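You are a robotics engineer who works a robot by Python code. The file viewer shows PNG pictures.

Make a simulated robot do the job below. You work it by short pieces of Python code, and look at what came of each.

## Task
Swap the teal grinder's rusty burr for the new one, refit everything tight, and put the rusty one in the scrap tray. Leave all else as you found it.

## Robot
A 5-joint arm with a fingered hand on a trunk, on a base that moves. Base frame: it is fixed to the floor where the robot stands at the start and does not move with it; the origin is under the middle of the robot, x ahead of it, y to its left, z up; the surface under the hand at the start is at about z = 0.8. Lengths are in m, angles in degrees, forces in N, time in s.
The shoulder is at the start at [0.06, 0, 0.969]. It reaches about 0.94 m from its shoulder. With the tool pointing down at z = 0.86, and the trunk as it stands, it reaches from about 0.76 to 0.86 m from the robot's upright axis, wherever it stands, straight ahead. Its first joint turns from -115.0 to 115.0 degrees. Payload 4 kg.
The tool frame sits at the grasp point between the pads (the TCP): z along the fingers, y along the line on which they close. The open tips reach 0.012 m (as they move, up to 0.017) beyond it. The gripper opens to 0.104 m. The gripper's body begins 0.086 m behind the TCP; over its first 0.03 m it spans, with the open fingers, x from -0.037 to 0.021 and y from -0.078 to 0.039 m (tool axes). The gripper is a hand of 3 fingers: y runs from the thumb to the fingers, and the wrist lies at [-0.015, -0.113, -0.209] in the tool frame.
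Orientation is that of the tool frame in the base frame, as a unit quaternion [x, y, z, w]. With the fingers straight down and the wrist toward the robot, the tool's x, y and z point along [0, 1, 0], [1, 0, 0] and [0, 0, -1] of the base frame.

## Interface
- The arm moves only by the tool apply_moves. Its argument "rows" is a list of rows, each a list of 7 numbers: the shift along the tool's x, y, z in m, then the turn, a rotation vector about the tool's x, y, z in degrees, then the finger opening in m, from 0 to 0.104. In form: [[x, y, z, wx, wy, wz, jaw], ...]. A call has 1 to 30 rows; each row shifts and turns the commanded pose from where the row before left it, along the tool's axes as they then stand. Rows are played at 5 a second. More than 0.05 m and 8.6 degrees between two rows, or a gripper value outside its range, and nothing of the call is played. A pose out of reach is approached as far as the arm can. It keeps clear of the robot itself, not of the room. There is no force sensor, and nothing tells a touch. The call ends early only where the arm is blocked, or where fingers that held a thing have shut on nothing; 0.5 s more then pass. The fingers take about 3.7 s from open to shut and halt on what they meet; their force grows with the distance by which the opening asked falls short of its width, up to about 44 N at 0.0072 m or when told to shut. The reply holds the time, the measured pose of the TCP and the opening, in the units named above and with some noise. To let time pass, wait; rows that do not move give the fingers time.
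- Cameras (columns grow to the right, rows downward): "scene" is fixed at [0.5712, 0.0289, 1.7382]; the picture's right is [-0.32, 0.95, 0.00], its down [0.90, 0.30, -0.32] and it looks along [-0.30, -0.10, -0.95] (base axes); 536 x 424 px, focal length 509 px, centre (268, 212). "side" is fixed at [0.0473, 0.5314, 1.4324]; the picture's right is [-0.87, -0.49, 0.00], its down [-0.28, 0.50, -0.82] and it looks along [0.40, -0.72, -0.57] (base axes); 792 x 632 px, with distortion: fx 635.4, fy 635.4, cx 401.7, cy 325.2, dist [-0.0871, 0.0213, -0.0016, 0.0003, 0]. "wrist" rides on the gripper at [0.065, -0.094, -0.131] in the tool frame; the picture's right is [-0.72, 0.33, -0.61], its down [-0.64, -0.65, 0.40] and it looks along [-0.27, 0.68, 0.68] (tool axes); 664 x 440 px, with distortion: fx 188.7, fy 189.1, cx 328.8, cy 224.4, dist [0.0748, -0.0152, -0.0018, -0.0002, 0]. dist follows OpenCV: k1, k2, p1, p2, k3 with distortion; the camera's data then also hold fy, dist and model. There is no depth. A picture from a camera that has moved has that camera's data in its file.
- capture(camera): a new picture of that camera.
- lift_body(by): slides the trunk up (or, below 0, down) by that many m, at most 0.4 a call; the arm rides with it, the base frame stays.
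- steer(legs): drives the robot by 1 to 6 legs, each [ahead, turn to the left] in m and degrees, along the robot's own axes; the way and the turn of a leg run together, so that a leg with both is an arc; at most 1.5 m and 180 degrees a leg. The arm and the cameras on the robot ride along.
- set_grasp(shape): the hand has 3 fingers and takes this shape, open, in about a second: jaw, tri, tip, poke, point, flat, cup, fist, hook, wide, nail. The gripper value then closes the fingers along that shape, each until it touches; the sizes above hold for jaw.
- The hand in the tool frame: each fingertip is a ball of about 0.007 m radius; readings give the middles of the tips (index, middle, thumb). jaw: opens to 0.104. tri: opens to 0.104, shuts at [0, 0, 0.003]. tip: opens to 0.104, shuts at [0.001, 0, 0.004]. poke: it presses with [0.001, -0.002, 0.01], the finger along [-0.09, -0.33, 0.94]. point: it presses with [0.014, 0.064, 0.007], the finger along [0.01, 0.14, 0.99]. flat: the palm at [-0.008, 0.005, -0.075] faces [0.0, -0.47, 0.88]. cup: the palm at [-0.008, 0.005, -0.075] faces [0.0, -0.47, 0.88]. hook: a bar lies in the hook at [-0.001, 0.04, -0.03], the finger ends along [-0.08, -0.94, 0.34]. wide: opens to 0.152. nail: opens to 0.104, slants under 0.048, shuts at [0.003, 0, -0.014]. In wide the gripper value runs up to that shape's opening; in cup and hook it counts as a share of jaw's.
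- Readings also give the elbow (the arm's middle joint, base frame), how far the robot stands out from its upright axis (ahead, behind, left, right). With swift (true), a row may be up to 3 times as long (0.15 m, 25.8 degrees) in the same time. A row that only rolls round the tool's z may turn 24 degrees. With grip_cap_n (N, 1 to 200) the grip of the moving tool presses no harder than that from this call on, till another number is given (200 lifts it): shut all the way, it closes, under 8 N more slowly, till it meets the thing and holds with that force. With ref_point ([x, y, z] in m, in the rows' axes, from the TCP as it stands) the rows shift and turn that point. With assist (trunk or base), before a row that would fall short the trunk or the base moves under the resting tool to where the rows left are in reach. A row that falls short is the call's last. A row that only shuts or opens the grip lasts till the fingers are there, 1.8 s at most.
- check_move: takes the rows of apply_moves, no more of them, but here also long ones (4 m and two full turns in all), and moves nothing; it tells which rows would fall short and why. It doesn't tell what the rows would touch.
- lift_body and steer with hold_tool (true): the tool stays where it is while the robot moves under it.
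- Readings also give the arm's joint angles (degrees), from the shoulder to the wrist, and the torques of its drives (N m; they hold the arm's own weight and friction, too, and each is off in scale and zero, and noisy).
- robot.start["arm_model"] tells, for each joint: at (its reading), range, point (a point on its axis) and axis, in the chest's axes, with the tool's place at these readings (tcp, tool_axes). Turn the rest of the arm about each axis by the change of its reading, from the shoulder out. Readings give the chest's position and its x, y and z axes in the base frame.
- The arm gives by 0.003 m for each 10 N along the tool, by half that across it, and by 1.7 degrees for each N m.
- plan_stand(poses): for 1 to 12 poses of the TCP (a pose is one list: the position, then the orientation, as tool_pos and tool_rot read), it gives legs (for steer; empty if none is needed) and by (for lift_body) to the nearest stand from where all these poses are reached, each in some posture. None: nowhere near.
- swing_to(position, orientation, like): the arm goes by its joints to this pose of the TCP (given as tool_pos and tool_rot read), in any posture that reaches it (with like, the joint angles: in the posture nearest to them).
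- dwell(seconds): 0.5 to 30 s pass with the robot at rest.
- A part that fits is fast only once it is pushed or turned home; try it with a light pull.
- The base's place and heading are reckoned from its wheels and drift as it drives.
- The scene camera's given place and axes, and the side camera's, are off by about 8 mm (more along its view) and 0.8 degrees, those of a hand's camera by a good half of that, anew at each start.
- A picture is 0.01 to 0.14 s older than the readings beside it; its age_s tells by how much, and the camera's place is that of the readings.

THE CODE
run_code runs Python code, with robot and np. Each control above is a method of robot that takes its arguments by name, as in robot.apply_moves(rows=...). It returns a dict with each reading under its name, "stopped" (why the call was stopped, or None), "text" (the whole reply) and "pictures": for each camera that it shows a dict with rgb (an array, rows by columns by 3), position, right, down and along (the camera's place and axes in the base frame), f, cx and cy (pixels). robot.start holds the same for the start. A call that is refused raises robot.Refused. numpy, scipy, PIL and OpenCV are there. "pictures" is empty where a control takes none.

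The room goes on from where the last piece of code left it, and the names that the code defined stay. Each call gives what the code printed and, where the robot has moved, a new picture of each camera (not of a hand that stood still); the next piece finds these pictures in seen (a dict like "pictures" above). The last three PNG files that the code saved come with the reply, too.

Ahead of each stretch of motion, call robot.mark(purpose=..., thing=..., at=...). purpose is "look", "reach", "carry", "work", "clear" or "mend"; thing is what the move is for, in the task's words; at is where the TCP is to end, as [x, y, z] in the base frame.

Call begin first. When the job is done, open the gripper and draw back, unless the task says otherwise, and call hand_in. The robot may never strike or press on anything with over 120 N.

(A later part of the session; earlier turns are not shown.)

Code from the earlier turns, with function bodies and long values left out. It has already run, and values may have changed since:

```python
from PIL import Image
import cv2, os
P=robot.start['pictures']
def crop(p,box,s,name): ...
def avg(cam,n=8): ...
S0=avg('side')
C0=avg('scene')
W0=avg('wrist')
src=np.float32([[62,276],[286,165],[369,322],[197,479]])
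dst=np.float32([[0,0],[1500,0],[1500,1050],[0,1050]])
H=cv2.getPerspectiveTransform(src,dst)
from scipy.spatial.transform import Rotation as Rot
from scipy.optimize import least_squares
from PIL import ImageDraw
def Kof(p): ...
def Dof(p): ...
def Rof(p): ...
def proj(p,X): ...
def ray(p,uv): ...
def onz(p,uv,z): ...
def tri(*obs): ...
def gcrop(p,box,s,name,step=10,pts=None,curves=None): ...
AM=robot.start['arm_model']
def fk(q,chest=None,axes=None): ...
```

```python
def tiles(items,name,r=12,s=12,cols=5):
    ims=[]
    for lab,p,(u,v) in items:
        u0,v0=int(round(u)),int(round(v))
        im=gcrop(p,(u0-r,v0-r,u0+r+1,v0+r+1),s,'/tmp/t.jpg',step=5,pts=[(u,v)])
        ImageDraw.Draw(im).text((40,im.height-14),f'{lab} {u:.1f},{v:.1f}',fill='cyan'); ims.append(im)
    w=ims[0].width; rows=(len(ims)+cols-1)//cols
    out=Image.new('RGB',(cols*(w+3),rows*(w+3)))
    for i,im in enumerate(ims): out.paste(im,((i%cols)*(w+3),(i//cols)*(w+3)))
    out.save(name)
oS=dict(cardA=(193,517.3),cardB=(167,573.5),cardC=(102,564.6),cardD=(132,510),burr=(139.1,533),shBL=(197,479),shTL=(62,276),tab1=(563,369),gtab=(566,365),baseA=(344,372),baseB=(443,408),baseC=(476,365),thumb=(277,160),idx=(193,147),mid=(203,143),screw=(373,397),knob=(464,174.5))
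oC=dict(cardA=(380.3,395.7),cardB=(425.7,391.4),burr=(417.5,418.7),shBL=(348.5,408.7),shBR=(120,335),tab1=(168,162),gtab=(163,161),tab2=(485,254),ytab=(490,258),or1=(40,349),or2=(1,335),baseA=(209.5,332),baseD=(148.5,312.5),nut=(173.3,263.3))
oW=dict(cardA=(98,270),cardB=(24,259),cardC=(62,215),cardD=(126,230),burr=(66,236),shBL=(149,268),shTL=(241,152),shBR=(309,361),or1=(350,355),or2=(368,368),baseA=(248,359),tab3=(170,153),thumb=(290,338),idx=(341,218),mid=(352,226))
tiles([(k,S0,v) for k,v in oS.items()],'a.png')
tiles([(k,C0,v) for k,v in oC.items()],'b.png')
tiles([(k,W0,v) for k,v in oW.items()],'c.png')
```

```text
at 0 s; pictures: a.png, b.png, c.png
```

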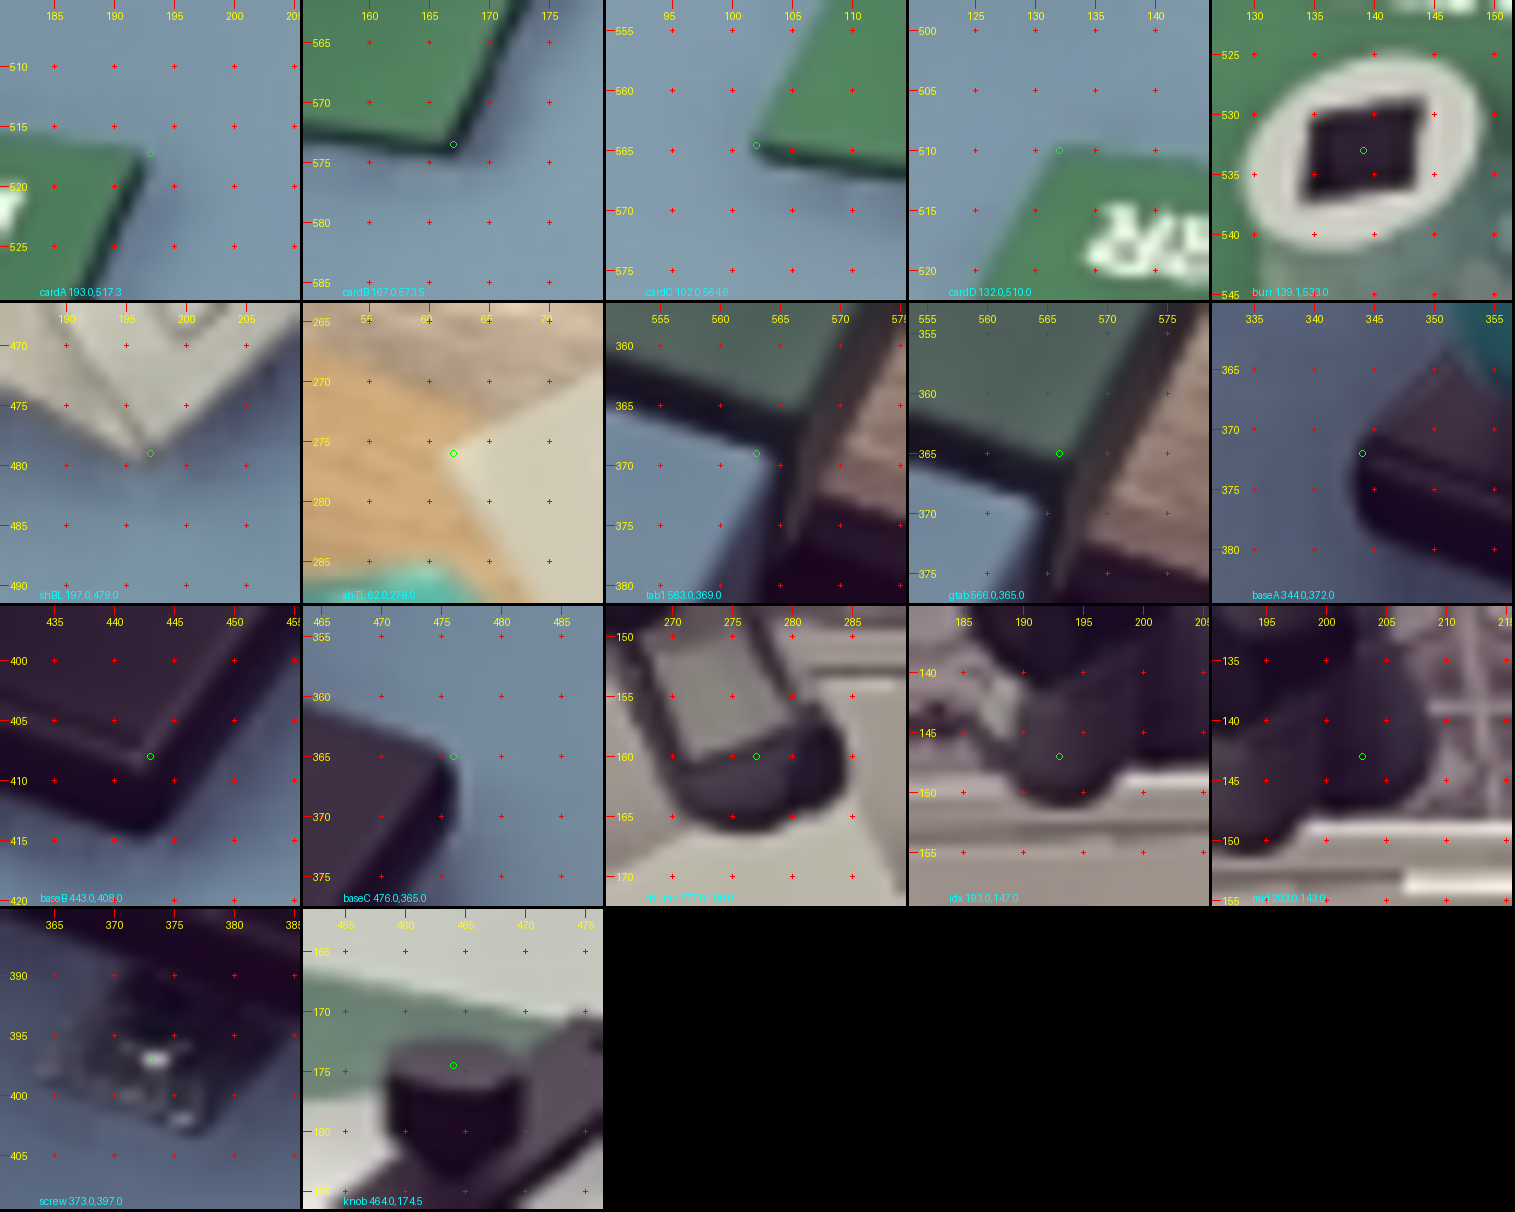

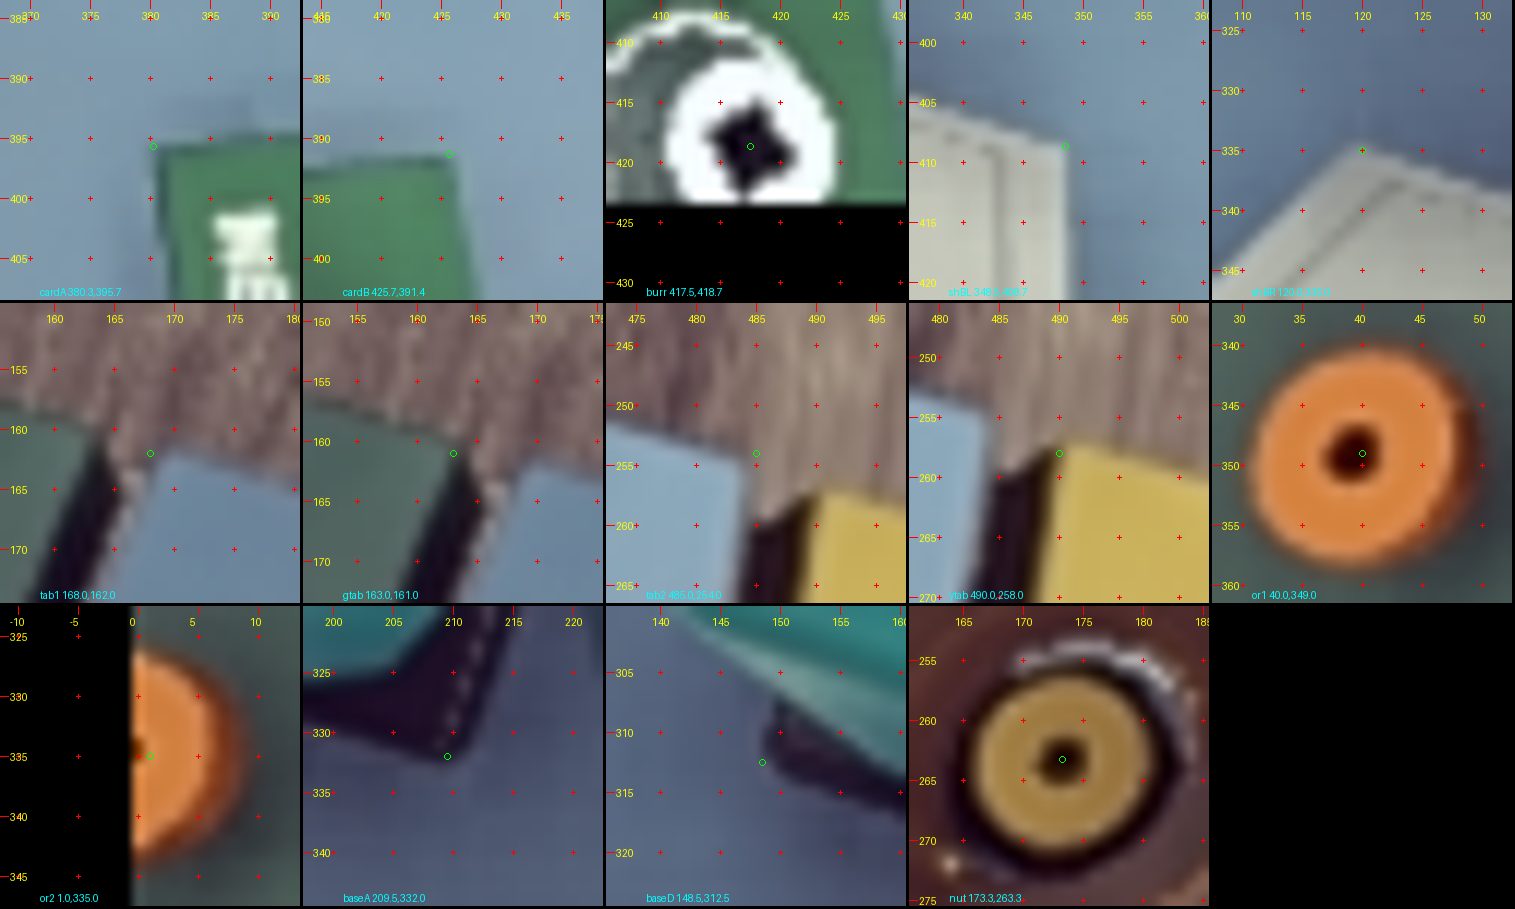

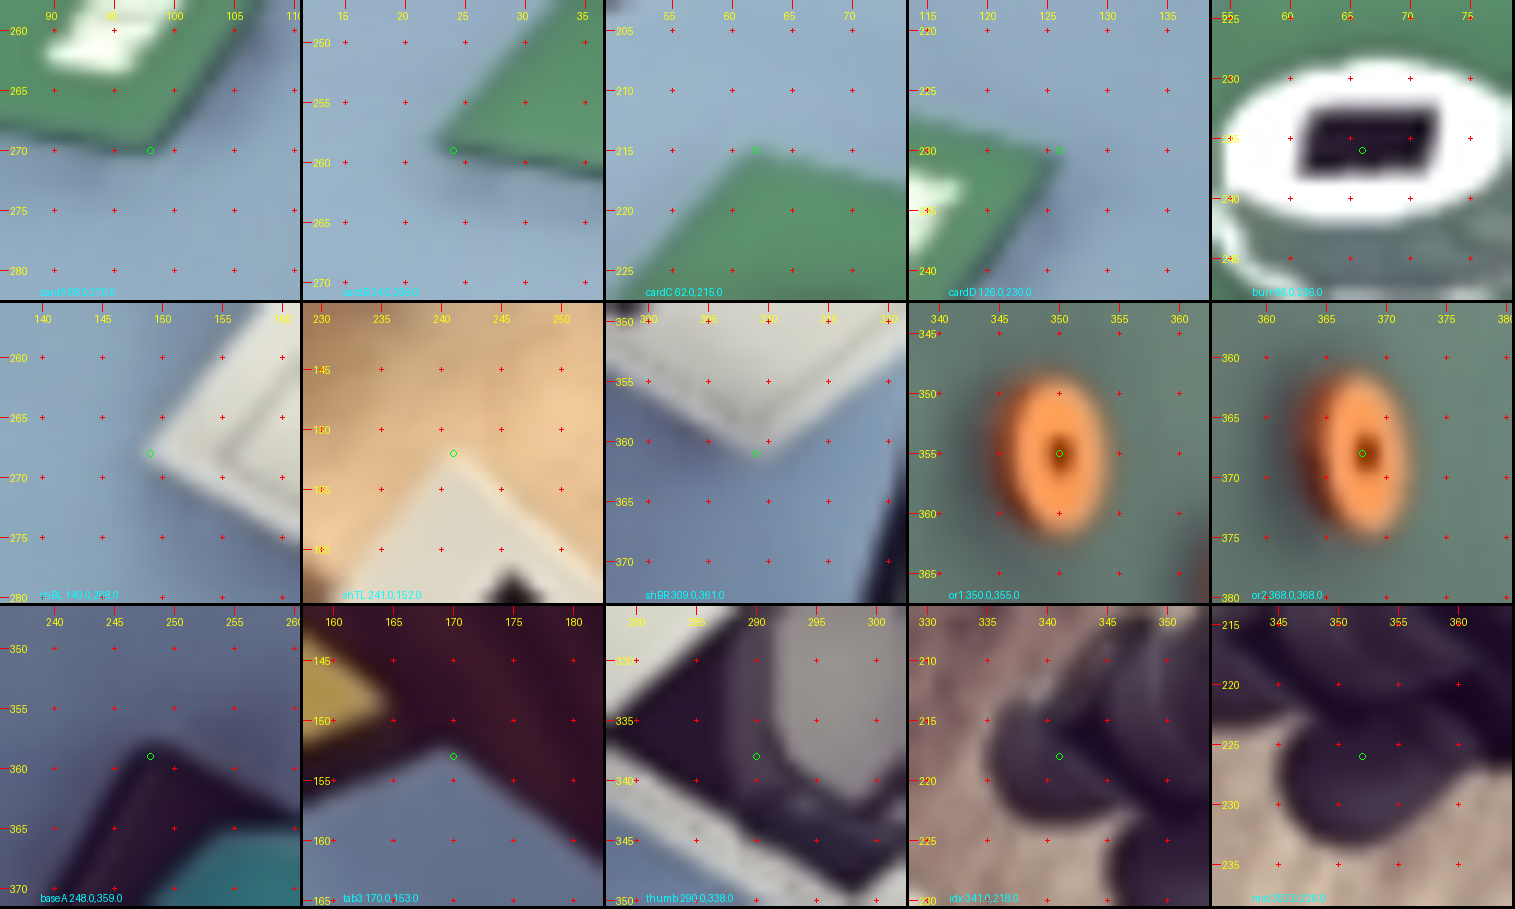

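```python
oS=dict(cardA=(192,516.9),cardB=(166.5,573.3),cardC=(101.6,564.5),cardD=(131.7,509.5),burr=(139.0,533),shBL=(196.8,479.6),shTL=(60.7,276),tab1=(564.5,369.2),gtab=(567.2,365.8),idx=(193.2,146.3),mid=(203,142.7),rim=(397.2,193.3))
oC=dict(cardA=(380.9,395.9),cardB=(426,391.6),burr=(417.5,418.8),shBL=(348.6,408.7),shBR=(119.6,334.4),tab1=(169,161.3),gtab=(163.2,160.2),or1=(39.2,349),rim=(162,248.4))
oW=dict(cardA=(98,269.6),cardB=(22.6,258.3),cardC=(61.6,214.6),cardD=(126.3,230),burr=(66.5,235.3),shBL=(148.2,268.2),shTL=(241,151.4),shBR=(309.3,361.6),or1=(350.2,355),idx=(340.2,218.2),mid=(351,227.6))
def tpose(r): return np.array(r['tool_pos']),Rot.from_quat(r['tool_rot']).as_matrix()
p0,R0=tpose(robot.start)
w=robot.start['pictures']['wrist']
WP=R0.T@(w['position']-p0); WR=Rof(w)@R0   # nominal mount
print(WP,WR)
ft=np.array(robot.start['fingertips'])
known={'idx':p0+R0@ft[0],'mid':p0+R0@ft[1]}
frames=[('side',None,oS),('scene',None,oC),('wrist',(p0,R0),oW)]
NOM={'side':P['side'],'scene':P['scene'],'wrist':P['wrist']}
CAL={k:np.zeros(6) for k in NOM}
def cam(name,pose=None,cal=None,rgb=None):
    c=dict(NOM[name]); x=(cal or CAL)[name]
    if name=='wrist':
        p,R=pose; pos=p+R@WP; Rc=WR@R.T
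    else: pos=c['position'];Rc=Rof(c)
    pos=pos+Rc.T@x[:3]; Rc=Rot.from_rotvec(x[3:]).as_matrix()@Rc
    c.update(position=pos,right=Rc[0],down=Rc[1],along=Rc[2])
    if rgb is not None: c['rgb']=rgb
    return c
def BA(verbose=True):
    global CAL,LM
    names=sorted({k for f in frames for k in f[2] if k not in known and sum(k in g[2] for g in frames)>1})
    X0=[tri(*[(cam(f[0],f[1]),f[2][k]) for f in frames if k in f[2]])[0] for k in names]
    def unpack(x):
        return {k:x[6*i:6*i+6] for i,k in enumerate(['side','scene','wrist'])},dict(zip(names,x[18:].reshape(-1,3)))
    def res(x,pr=False):
        cal,L=unpack(x);r=[]
        for k,s in [('side',1),('scene',1),('wrist',.55)]:
            r+=list(cal[k]/np.array([.005,.005,.008,.009,.009,.009])/s)
        for n,pose,o in frames:
            c=cam(n,pose,cal); ks=[k for k in o if k in L or k in known]
            e=proj(c,[L[k] if k in L else known[k] for k in ks])-np.array([o[k] for k in ks])
            if pr: print(n,{k:tuple(np.round(v,1).tolist()) for k,v in zip(ks,e)})
            r+=list((e/np.array([[.4 if k in L else .8] for k in ks])).ravel())
        zc=np.mean([L['card'+a][2] for a in 'ABCD'])
        r+=[(L['card'+a][2]-zc)/.0003 for a in 'ABCD']+[(L['tab1'][2]+.0015-zc)/.001,(L['shBL'][2]-L['shBR'][2])/.0005,(L['shBL'][2]-zc)/.002]
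        return np.array(r)
    s=least_squares(res,np.r_[np.concatenate([CAL[k] for k in ['side','scene','wrist']]),np.ravel(X0)],x_scale=.01,loss='soft_l1',f_scale=2)
    CAL,LM=unpack(s.x)
    if verbose:
        res(s.x,True);print(CAL)
        sd=np.sqrt(np.diag(np.linalg.inv(s.jac.T@s.jac)))[18:].reshape(-1,3)
        for k,e in zip(names,sd): print(k,LM[k],e)
BA()
```

```text
[ 0.0658 -0.094  -0.1304] [[-0.72    0.3258 -0.6127]
 [-0.6396 -0.6541  0.4038]
 [-0.2692  0.6826  0.6794]]
side {'cardA': (0.0, 0.4), 'cardB': (-0.1, -0.1), 'cardC': (-0.2, -0.2), 'cardD': (-0.0, 0.1), 'burr': (0.0, 0.0), 'shBL': (0.3, 0.1), 'shTL': (-0.0, -0.0), 'tab1': (0.1, -0.2), 'gtab': (-0.1, 0.1), 'idx': (-0.4, -0.1), 'mid': (1.3, -0.2), 'rim': (-0.2, 0.1)}
scene {'cardA': (-0.1, 0.1), 'cardB': (-0.3, 0.1), 'burr': (0.1, -0.2), 'shBL': (0.1, 0.2), 'shBR': (0.1, 0.0), 'tab1': (0.2, 0.1), 'gtab': (-0.0, -0.2), 'or1': (0.0, 0.1), 'rim': (-0.1, -0.2)}
wrist {'cardA': (0.2, 0.1), 'cardB': (-0.2, -0.0), 'cardC': (-0.1, 0.2), 'cardD': (0.1, 0.1), 'burr': (0.1, -0.2), 'shBL': (0.0, -0.2), 'shTL': (-0.0, 0.0), 'shBR': (0.1, 0.0), 'or1': (0.0, 0.1), 'idx': (-0.1, -1.1), 'mid': (-0.5, 0.5)}
{'side': array([ 0.0016, -0.0022,  0.004 ,  0.0008, -0.0013,  0.006 ]), 'scene': array([ 0.0021, -0.0123,  0.0048, -0.0083, -0.0136, -0.0154]), 'wrist': array([-0.0024, -0.0008, -0.0027,  0.0036,  0.0002,  0.0082])}
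burr [0.5255 0.2841 0.8297] [0.0027 0.0026 0.0044]
cardA [0.5082 0.2231 0.8033] [0.0026 0.0024 0.0047]
cardB [0.4777 0.296  0.8031] [0.0027 0.0028 0.0047]
cardC [0.5507 0.3268 0.8031] [0.003  0.0029 0.0047]
cardD [0.5815 0.2534 0.8032] [0.003  0.0025 0.0047]
gtab [ 0.2036 -0.3004  0.7981] [0.0038 0.0057 0.005 ]
or1 [ 0.6146 -0.3691  0.8115] [0.0035 0.0062 0.0065]
rim [ 0.4343 -0.1513  1.0989] [0.0023 0.0034 0.0021]
shBL [0.5452 0.1754 0.8037] [0.0027 0.0022 0.0047]
shBR [ 0.5486 -0.2469  0.8036] [0.0029 0.0045 0.0048]
shTL [0.6975 0.1767 1.0646] [0.0027 0.0017 0.002 ]
tab1 [ 0.2039 -0.2868  0.8011] [0.0038 0.0055 0.0048]
at 0 s; pictures: none, as the robot has not moved
```

```python
S=cam('side',rgb=S0['rgb']);C=cam('scene',rgb=C0['rgb']);W=cam('wrist',(p0,R0),rgb=W0['rgb'])
G=LM['rim'][:2].copy()
def prof(c,uv,G):
    d=ray(c,uv);o=c['position'];t=((G-o[:2])@d[:2])/(d[:2]@d[:2]);X=o+t*d
    return np.array([np.linalg.norm(X[:2]-G),X[2]])
def circ(G,r,z,n=60): 
    a=np.linspace(0,2*np.pi,n);return np.c_[G[0]+r*np.cos(a),G[1]+r*np.sin(a),np.full(n,z)]
for nm,uv in [('rim',(360.4,194)),('rim',(434,194)),('cyl',(361.3,218)),('cyl',(433.3,218)),('neck',(379.7,239)),('neck',(415,239)),('coltop',(377,249)),('coltop',(417.7,249)),('ring',(375.6,253)),('colbot',(377,278)),('colbot',(417.6,278)),('plate',(372.2,279)),('plate',(422.5,279))]:
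    print(nm,prof(S,uv,G))
print('nut',prof(C,(173.3,263.3),G), np.linalg.norm(onz(C,(166,263.3),1.02)-onz(C,(180.7,263.3),1.02)))
cs=[(.0488,1.0985),(.0485,1.064),(.0245,1.035),(.0245,1.017),(.0285,1.017),(.029,.971),(.036,.971)]
gcrop(S,(335,165,485,315),8,'a.png',curves=[proj(S,circ(G,*c)) for c in cs])
B=LM['burr']
sq=np.array([onz(S,uv,B[2]) for uv in [(134.6,529.9),(144.3,528.5),(143.4,536.1),(133.6,537.6)]])
sq2=np.array([onz(W,uv,B[2]) for uv in [(61.6,232.3),(72.6,232.2),(71.4,238.2),(60.3,238.4)]])
for s in (sq,sq2):
    e=np.roll(s,-1,0)-s;print(np.linalg.norm(e,axis=1),np.degrees(np.arctan2(e[:,1],e[:,0]))%90)
gcrop(S,(115,515,175,570),16,'b.png',curves=[proj(S,circ(B,*c)) for c in [(.012,B[2]),(.012,B[2]-.01),(.017,B[2]-.025),(.017,.8032)]])
```

```text
rim [0.0479 1.0992]
rim [0.0484 1.0995]
cyl [0.0478 1.0648]
cyl [0.0487 1.0651]
neck [0.0236 1.0324]
neck [0.0247 1.0325]
coltop [0.0275 1.0171]
coltop [0.0287 1.0173]
ring [0.0296 1.0109]
colbot [0.0283 0.9707]
colbot [0.0295 0.9709]
plate [0.0351 0.9694]
plate [0.0365 0.9696]
nut [0.0005 1.0138] 0.02112996913379294
[0.011  0.0108 0.0109 0.0109] [41.5603 41.7815 42.1211 41.9045]
[0.0103 0.0104 0.0103 0.0103] [44.1093 42.1261 43.6804 42.2436]
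at 0 s; pictures: a.png, b.png
```

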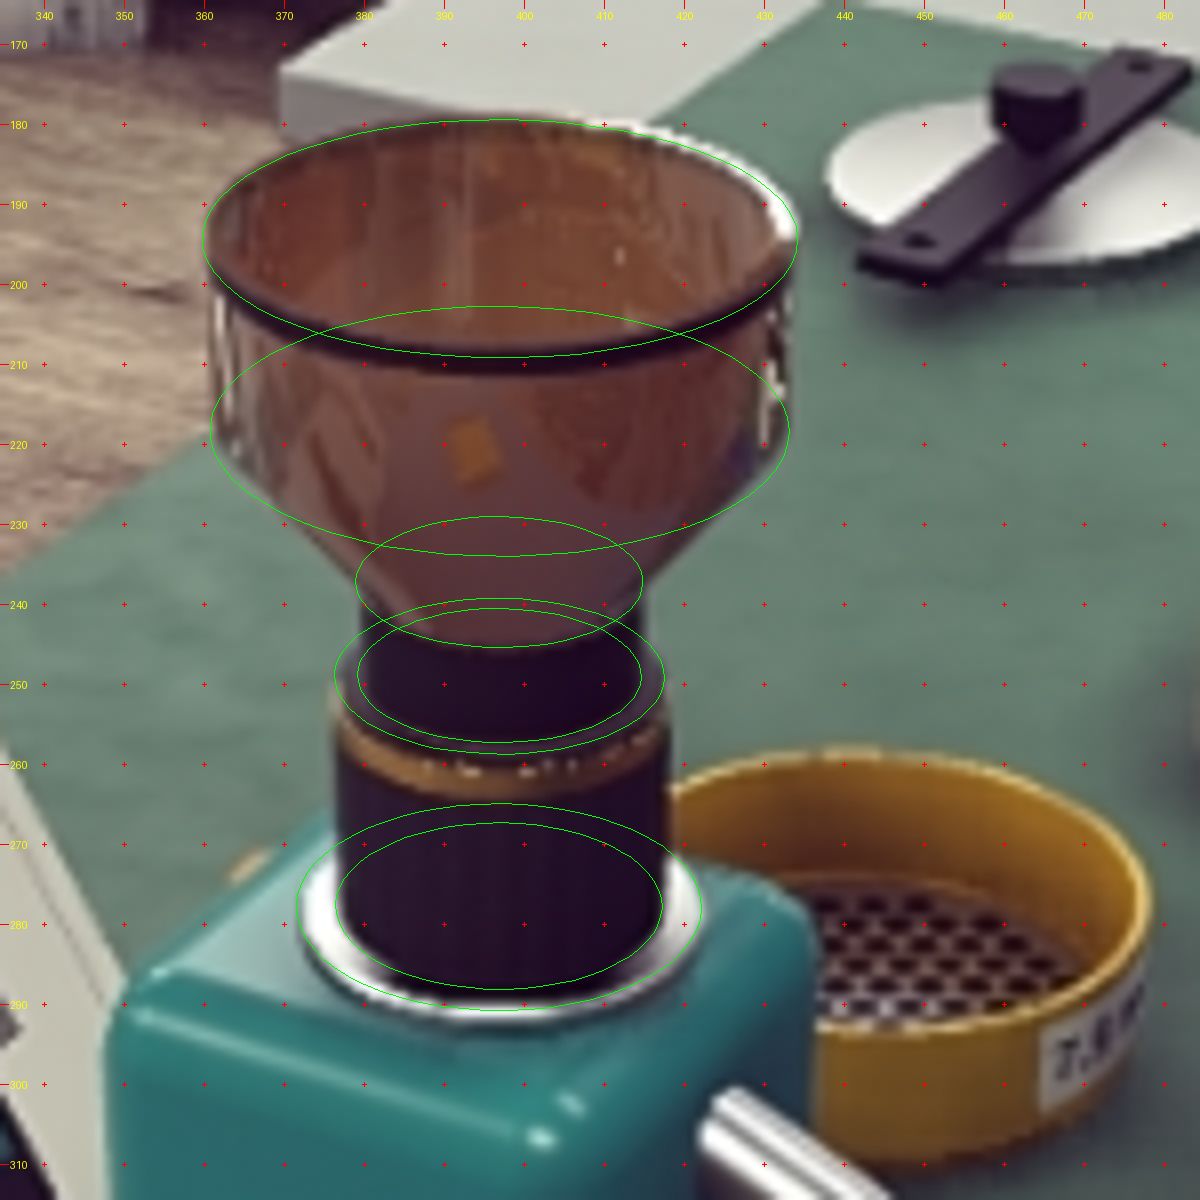

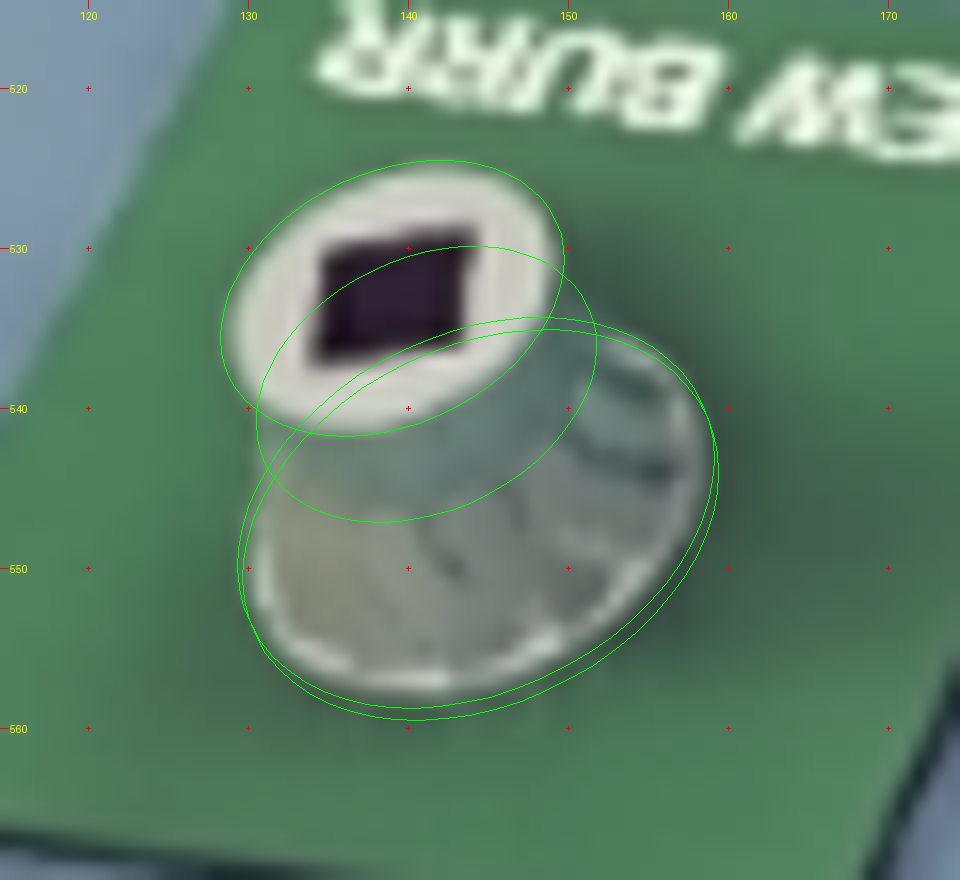

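```python
from scipy.ndimage import map_coordinates, gaussian_filter
def edgepts(c,a,b,n=25,hw=3):
    a=np.array(a,float);b=np.array(b,float);t=(b-a)/np.linalg.norm(b-a);nn=np.array([-t[1],t[0]]);out=[]
    im=c['rgb'].astype(float);s=np.arange(-hw,hw+.01,.1)
    for f in np.linspace(0,1,n):
        q=a+f*(b-a)+s[:,None]*nn
        v=np.array([map_coordinates(im[...,k],[q[:,1],q[:,0]],order=1) for k in range(3)]).T
        g=np.linalg.norm(gaussian_filter(v,(5,0),order=(1,0),mode='nearest'),axis=1);out.append(q[np.argmax(g)])
    return np.array(out)
def lineang(c,a,b,z):
    X=np.array([onz(c,u,z) for u in edgepts(c,a,b)])[:,:2];m=X.mean(0);u,s,vt=np.linalg.svd(X-m)
    return m,(np.degrees(np.arctan2(vt[0,1],vt[0,0]))+45)%90-45,s[1]/5
print(lineang(S,(385,394),(436,413),.802),lineang(S,(438,352),(470,363),.812),lineang(C,(154,314.5),(205,331.3),.802))
print('table edge',lineang(S,(555,387),(440,612),.801))
for uv in [(488,45),(515,100),(247,14),(520,20),(300,0),(400,0)]: print(uv,onz(C,uv,0))
SH=np.array([0.0602,-0.0007])
def yaw_at(xy,sh=None):
    d=np.array(xy[:2])-(SH if sh is None else sh);return np.degrees(np.arctan2(d[1],d[0])-np.arcsin(.0153/np.linalg.norm(d)))
def Rdown(y):
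    c,s=np.cos(np.radians(y)),np.sin(np.radians(y));return np.array([[-s,c,0],[c,s,0],[0,0,-1.]])
def ik(p,ch):
    R=Rdown(yaw_at(p,ch[:2]+[.06,0]));idx=[0,1,3,5,6]
    def f(x):
        q=np.zeros(7);q[idx]=x;pp,RR,_=fk(q,ch,np.eye(3));return np.r_[pp-p,.2*Rot.from_matrix(RR@R.T).as_rotvec()]
    s=least_squares(f,[0,10,90,50,0]);return np.round(s.x,1),round(np.linalg.norm(s.fun),4)
for d in (0,.13,.15,.17):
    sh=SH-[d,0];print(d,yaw_at(B,sh),yaw_at(G,sh),42.2-yaw_at(B,sh)+yaw_at(G,sh))
for d in (0,.15):
  for p in [(*G,1.16),(*G,.99),(*B[:2],.826),(.34,.17,.83),(.47,.11,.88),(.38,-.01,.81),(.47,0,.84),(.34,.17,1.0)]:
    print(d,np.round(p,3),ik(np.array(p),np.array([-d,0,.9687])))
crop(C0,(230,0,536,240),4,'a.png')
```

```text
(array([ 0.3781, -0.0933]), np.float64(0.1619064763857807), np.float64(0.00020542617280797196)) (array([ 0.3651, -0.214 ]), np.float64(-0.07692233774179158), np.float64(0.00030310894242049165)) (array([ 0.4945, -0.1529]), np.float64(-1.8733277781904007), np.float64(0.002165357510968019))
table edge (array([ 0.1979, -0.0036]), np.float64(1.658240423134771), np.float64(0.001721572690341601))
(488, 45) [-0.9855  0.4962  0.    ]
(515, 100) [-0.7609  0.6406  0.    ]
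(247, 14) [-0.8283 -0.4908  0.    ]
(520, 20) [-1.1512  0.603   0.    ]
(300, 0) [-0.9662 -0.3007  0.    ]
(400, 0) [-1.0971  0.1022  0.    ]
0 29.86271391129563 -24.101477983388627 -11.764191894684252
0.13 24.238370138659878 -18.29984944696225 -0.33821958562212373
0.15 23.544405670748443 -17.63970399540967 1.0158903338418916
0.17 22.886817165897444 -17.024349323415297 2.2888335106872617
0 [ 0.434 -0.151  1.16 ] (array([ 24.1, -16.5, 102.1,  57.4,   0. ]), np.float64(0.0001))
0 [ 0.434 -0.151  0.99 ] (array([ 24.1, -14.7, 128.3,  29.5,   0. ]), np.float64(0.0001))
0 [0.525 0.284 0.826] (array([-29.8,  22.1, 114.9,   6. ,   0. ]), np.float64(0.0001))
0 [0.34 0.17 0.83] (array([-28.6,  -9.4, 154.8,  -2.4,   0. ]), np.float64(0.0001))
0 [0.47 0.11 0.88] (array([-13. ,  -1.3, 135.3,   8.9,   0. ]), np.float64(0.0001))
0 [ 0.38 -0.01  0.81] (array([  4.5,  -6.2, 157. ,  -7.7,   0. ]), np.float64(0.0001))
0 [0.47 0.   0.84] (array([  2.1,   2. , 140.2,   0.8,   0. ]), np.float64(0.0001))
0 [0.34 0.17 1.  ] (array([-28.6, -29.6, 137.5,  35.2,   0. ]), np.float64(0.0001))
0.15 [ 0.434 -0.151  1.16 ] (array([17.7,  7.6, 77.2, 58.1,  0. ]), np.float64(0.0001))
0.15 [ 0.434 -0.151  0.99 ] (array([ 17.7,   8.9, 103.2,  30.8,   0. ]), np.float64(0.0001))
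0.15 [0.525 0.284 0.826] (array([-23.5,  40.6,  83.3,  19.1,   0. ]), np.float64(0.0001))
0.15 [0.34 0.17 0.83] (array([-19.7,  10.8, 131.1,   1.1,   0. ]), np.float64(0.0001))
0.15 [0.47 0.11 0.88] (array([ -9.6,  20.2, 107.1,  15.7,   0. ]), np.float64(0.0001))
0.15 [ 0.38 -0.01  0.81] (array([  3.1,  14.6, 130.3,  -1.9,   0. ]), np.float64(0.0001))
0.15 [0.47 0.   0.84] (array([  1.5,  22.5, 111.3,   9.2,   0. ]), np.float64(0.0001))
0.15 [0.34 0.17 1.  ] (array([-19.7,  -5.2, 117.6,  30.5,   0. ]), np.float64(0.0001))
at 0 s; pictures: a.png
```

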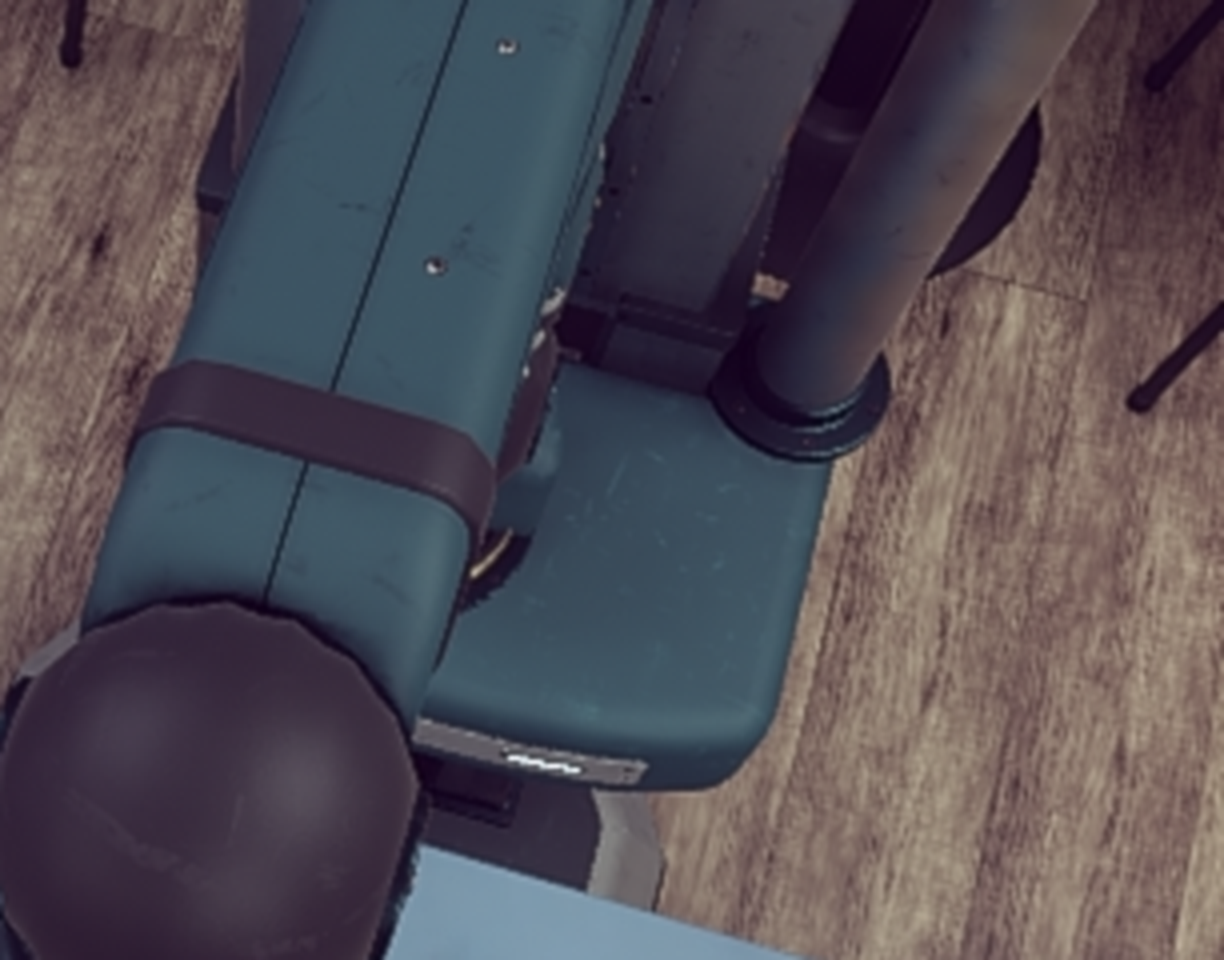

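```python
robot.mark(purpose='reach',thing="teal grinder's hopper",at=[0.415,0.015,1.189])
r=robot.steer(legs=[[-0.135,0]]);print(r['text'])
```

```text
time_s: 1.4
tool_pos: [0.4133, 0.0165, 1.1883]
tool_rot: [0.707, 0.708, 0.0, 0.0]
width: 0.1035
shape: jaw
fingertips: [[0.0071, 0.0583, 0.0028], [-0.0113, 0.0581, 0.004], [-0.0008, -0.0592, 0.0021]]
joint angles: [-0.1, -1.1, 0.0, 82.7, 0.0, 61.4, 0.1]
joint torques: [-0.11, -10.57, 0.03, -7.89, -0.02, -0.4, 0.02]
elbow: [-0.0477, 0.0011, 1.3079]
trunk travel left (down, up): [-0.482, 0.508]
robot x, y, heading: [-0.1353, -0.0032, -0.1]
stands out: [0.627, 0.286, 0.326, 0.326]
chest position: [-0.137, 0.0006, 0.9702]
chest axes: [[1.0, 0.0001, -0.0009], [-0.0001, 1.0, -0.0001], [0.0009, 0.0001, 1.0]]
at 1 s; pictures: scene, wrist, side
```

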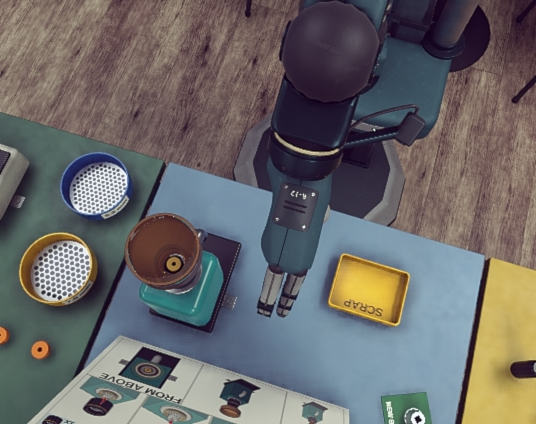

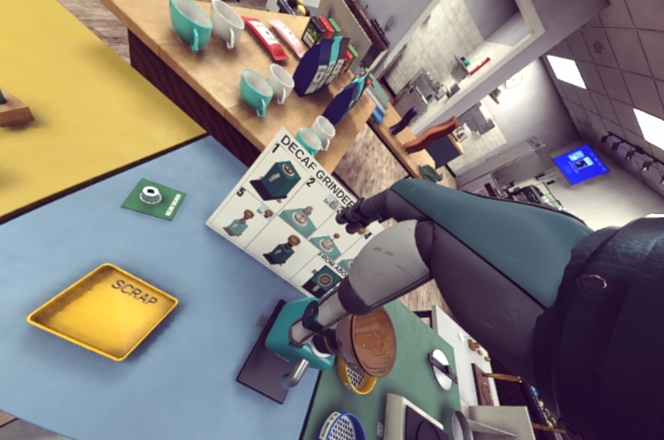

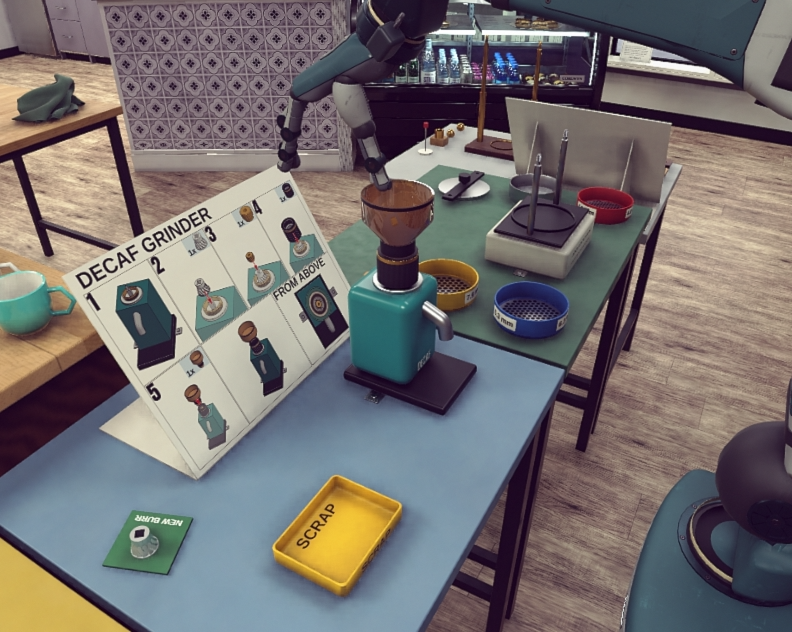

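```python
c=robot.capture(camera='wrist');print(c.keys())
print(np.array([robot.capture(camera='wrist')['pictures']['wrist']['position'] for i in range(6)]))
print(W0['position'],P['wrist']['position'])
S1=avg('side');C1=avg('scene');W1=avg('wrist')
p1,R1=tpose(r)
print(R1.T@(W1['position']-p1),Rof(W1)@R1)
ft=np.array(r['fingertips'])
known['idx1']=p1+R1@ft[0];known['mid1']=p1+R1@ft[1];known['th1']=p1+R1@ft[2]
Wc=cam('wrist',(p1,R1))
it=[(k,W1,proj(Wc,LM[k])[0]) for k in LM if k not in('or1','shBR')]
it+=[(k,S1,proj(S,known[k])[0]) for k in ('idx1','mid1','th1')]+[(k,C1,proj(C,known[k])[0]) for k in ('idx1','mid1')]
tiles(it,'a.png')
gcrop(W1,(290,290,410,400),9,'b.png',curves=[proj(Wc,circ(G,.048,1.099))])
```

```text
dict_keys(['stopped', 'text', 'taken', 'pictures'])
[[0.3189 0.0796 1.3173]
 [0.3189 0.0796 1.3173]
 [0.3189 0.0796 1.3173]
 [0.3189 0.0796 1.3173]
 [0.3189 0.0796 1.3173]
 [0.3189 0.0796 1.3173]]
[0.456  0.0807 1.319 ] [0.456  0.0807 1.319 ]
[ 0.0632 -0.0943 -0.129 ] [[-0.7204  0.3264 -0.612 ]
 [-0.6395 -0.6541  0.404 ]
 [-0.2684  0.6824  0.6799]]
at 1 s; pictures: a.png, b.png
```

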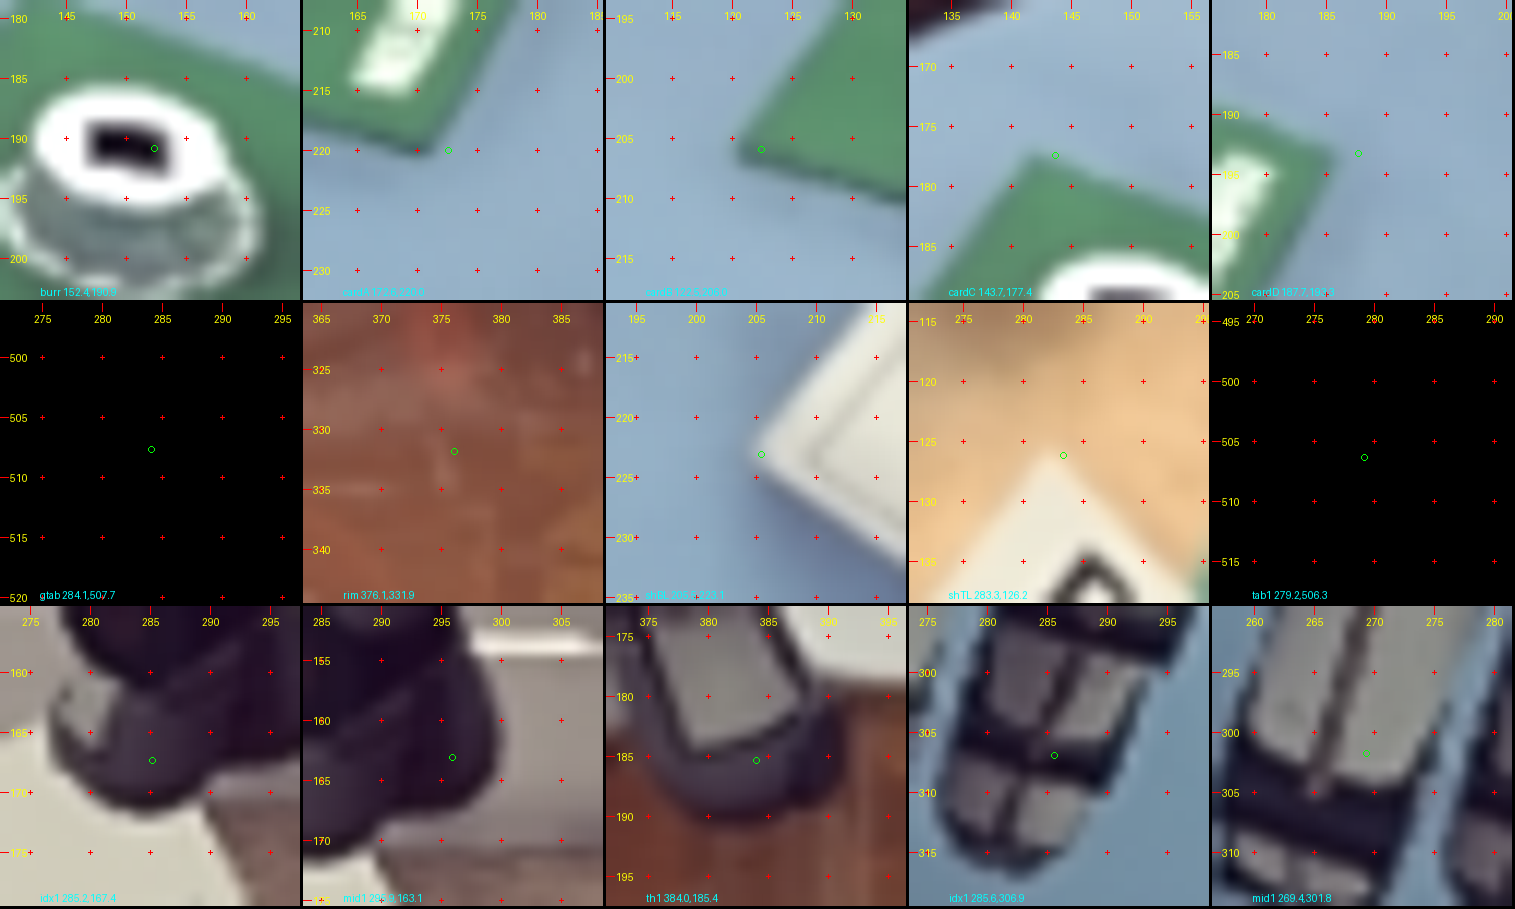

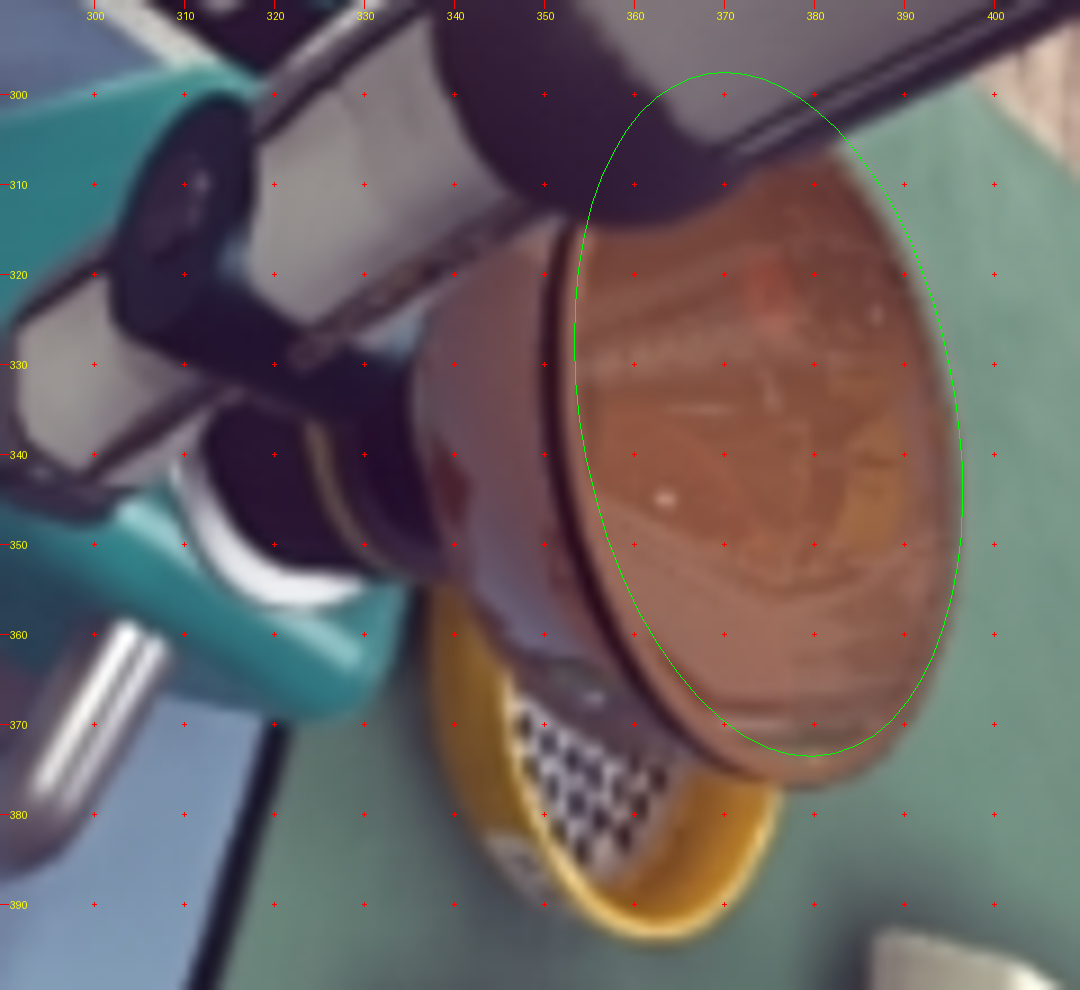

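```python
WP=np.array([0.065,-0.094,-0.1305]); WR=(Rof(W1)@R1+Rof(W0)@R0)/2; u,s_,vt=np.linalg.svd(WR);WR=u@vt
def wpose(w):
    R=Rof(w).T@WR; return w['position']-R@WP,R
p0,R0=wpose(W0);p1,R1=wpose(W1);print(p0,p1)
oW1=dict(burr=(150.2,190.8),cardA=(170.7,220),cardB=(120.2,206.2),cardC=(141.7,177.2),cardD=(185.8,193.2),shBL=(204.3,223.2),shTL=(282,125.6))
frames=[('side',None,oS),('scene',None,oC),('wrist',(p0,R0),oW),('wrist',(p1,R1),oW1)]
for k in ('idx','mid'): oS.pop(k,None); oW1[k+'1']=oW.pop(k)
known={'idx1':p1+R1@ft[0],'mid1':p1+R1@ft[1],'th1':p1+R1@ft[2]}
oS.update(idx1=(284.5,166),mid1=(294.3,162))
rimW1=np.array([(383,307.5),(388.5,315.5),(393,327),(396,340),(396.3,350),(394.7,362),(391,371.5),(385,376.3),(378,377.2),(371,374.8),(365,369.8),(359,361),(354.3,349),(352,336),(351.8,325),(353,316)])
CIRC=[(3,'rim',.0483,rimW1)]
POSESIG={2:(.002,.003)}
def BA(verbose=True):
    global CAL,LM
    names=sorted({k for f in frames for k in f[2] if k not in known and sum(k in g[2] for g in frames)>1})
    X0=[tri(*[(cam(f[0],f[1]),f[2][k]) for f in frames if k in f[2]])[0] for k in names]
    nf=len(frames);n0=18+6*nf
    def unpack(x):
        return {k:x[6*i:6*i+6] for i,k in enumerate(['side','scene','wrist'])},dict(zip(names,x[n0:].reshape(-1,3))),x[18:n0].reshape(-1,6)
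    def res(x,pr=False):
        cal,L,dp=unpack(x);r=[];cs=[]
        for k,s in [('side',1),('scene',1),('wrist',.55)]:
            r+=list(cal[k]/np.array([.005,.005,.008,.009,.009,.009])/s)
        for i,(n,pose,o) in enumerate(frames):
            a,b=POSESIG.get(i,(.0004,.0007)); r+=list(dp[i]/[a,a,.0004,.0007,.0007,b])
            if pose is not None: pose=(pose[0]+dp[i,:3],Rot.from_rotvec(dp[i,3:]).as_matrix()@pose[1])
            c=cam(n,pose,cal);cs.append(c); ks=[k for k in o if k in L or k in known]
            e=proj(c,[L[k] if k in L else known[k] for k in ks])-np.array([o[k] for k in ks])
            if pr: print(n,dp[i],{k:tuple(np.round(v,1).tolist()) for k,v in zip(ks,e) if np.abs(v).max()>.45})
            r+=list((e/np.array([[.35 if k in L else .7] for k in ks])).ravel())
        for i,k,rad,uv in CIRC:
            X=np.array([onz(cs[i],u,L[k][2]) for u in uv]);e=np.linalg.norm(X-L[k],axis=1)-rad
            if pr: print('circ',np.round(e*1000,1))
            r+=list(e/.0012)
        zc=np.mean([L['card'+a][2] for a in 'ABCD'])
        r+=[(L['card'+a][2]-zc)/.0003 for a in 'ABCD']+[(L['tab1'][2]+.0015-zc)/.001,(L['shBL'][2]-L['shBR'][2])/.0005,(L['shBL'][2]-zc)/.002]
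        return np.array(r)
    s=least_squares(res,np.r_[np.concatenate([CAL[k] for k in ['side','scene','wrist']]),np.zeros(6*nf),np.ravel(X0)],x_scale=.01,loss='soft_l1',f_scale=2)
    CAL,LM,_=unpack(s.x)
    if verbose:
        res(s.x,True);print(CAL)
        sd=np.sqrt(np.diag(np.linalg.inv(s.jac.T@s.jac)))[n0:].reshape(-1,3)
        for k,e in zip(names,sd): print(k,LM[k],e)
BA()
S=cam('side',rgb=S1['rgb'])
def planeview(c,p,ex,ey,xr,yr,s,name,step=.01):
    xs=np.arange(xr[0],xr[1],1/s);ys=np.arange(yr[0],yr[1],1/s);X,Y=np.meshgrid(xs,ys)
    Q=(np.array(p)+X[...,None]*ex+Y[...,None]*ey-c['position'])@Rof(c).T
    x=Q[...,0]/Q[...,2];y=Q[...,1]/Q[...,2];k1,k2,a,b,k3=Dof(c);r2=x*x+y*y;f=1+k1*r2+k2*r2*r2
    K=Kof(c);u=K[0,0]*(x*f+2*a*x*y+b*(r2+2*x*x))+K[0,2];v=K[1,1]*(y*f+a*(r2+2*y*y)+2*b*x*y)+K[1,2]
    im=Image.fromarray(cv2.remap(c['rgb'],u.astype('f4'),v.astype('f4'),cv2.INTER_CUBIC));d=ImageDraw.Draw(im)
    if step:
      for x in np.arange(np.ceil(xr[0]/step),xr[1]/step)*step:
        d.text(((x-xr[0])*s-6,0),f'{x*1000:.0f}',fill='yellow')
        for y in np.arange(np.ceil(yr[0]/step),yr[1]/step)*step:
            a,b=(x-xr[0])*s,(y-yr[0])*s;col='lime' if abs(x)<1e-6 or abs(y)<1e-6 else 'red';d.line([(a-2,b),(a+2,b)],fill=col);d.line([(a,b-2),(a,b+2)],fill=col)
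      for y in np.arange(np.ceil(yr[0]/step),yr[1]/step)*step: d.text((0,(y-yr[0])*s-5),f'{y*1000:.0f}',fill='yellow')
    if name: im.save(name)
    return im
planeview(S,p1,-R1[:,1],R1[:,2],(-.09,.12),(-.15,.03),5000,'a.png')
```

```text
[0.5501 0.0158 1.1885] [0.413  0.0148 1.1868]
side [-0.  0.  0. -0. -0.  0.] {'mid1': (0.7, -0.2)}
scene [ 0.  0. -0. -0.  0.  0.] {}
wrist [-0.0027 -0.0007 -0.     -0.0002  0.0001 -0.0008] {}
wrist [0.0001 0.0001 0.     0.0001 0.0001 0.0001] {'idx1': (-0.1, -1.0), 'mid1': (-0.4, 0.6)}
circ [-0.8 -0.6 -0.8  0.5  0.5  1.   1.6  0.4 -0.5 -0.5 -0.3 -0.1  0.1  0.1
  0.5  1.1]
{'side': array([ 0.0047, -0.    , -0.0002,  0.0029, -0.0012,  0.0049]), 'scene': array([ 0.0044, -0.0165,  0.0044, -0.0054, -0.0118, -0.0178]), 'wrist': array([-0.0023, -0.0015, -0.0004,  0.005 ,  0.0025,  0.0075])}
burr [0.5246 0.2857 0.8242] [0.0026 0.0024 0.0033]
cardA [0.5071 0.2243 0.7976] [0.0024 0.0021 0.0035]
cardB [0.4764 0.2977 0.7974] [0.0025 0.0025 0.0035]
cardC [0.5501 0.3288 0.7974] [0.0029 0.0026 0.0035]
cardD [0.5809 0.2549 0.7975] [0.0028 0.0023 0.0035]
gtab [ 0.1993 -0.3027  0.792 ] [0.0029 0.0038 0.0038]
or1 [ 0.6135 -0.3733  0.805 ] [0.003  0.0047 0.0055]
rim [ 0.431  -0.1522  1.0959] [0.0017 0.0018 0.0015]
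shBL [0.5444 0.1761 0.7979] [0.0025 0.002  0.0036]
shBR [ 0.5471 -0.2496  0.7979] [0.0025 0.0031 0.0036]
shTL [0.698  0.1767 1.061 ] [0.0028 0.0017 0.0018]
tab1 [ 0.1996 -0.2888  0.7952] [0.0029 0.0037 0.0036]
at 1 s; pictures: a.png
```

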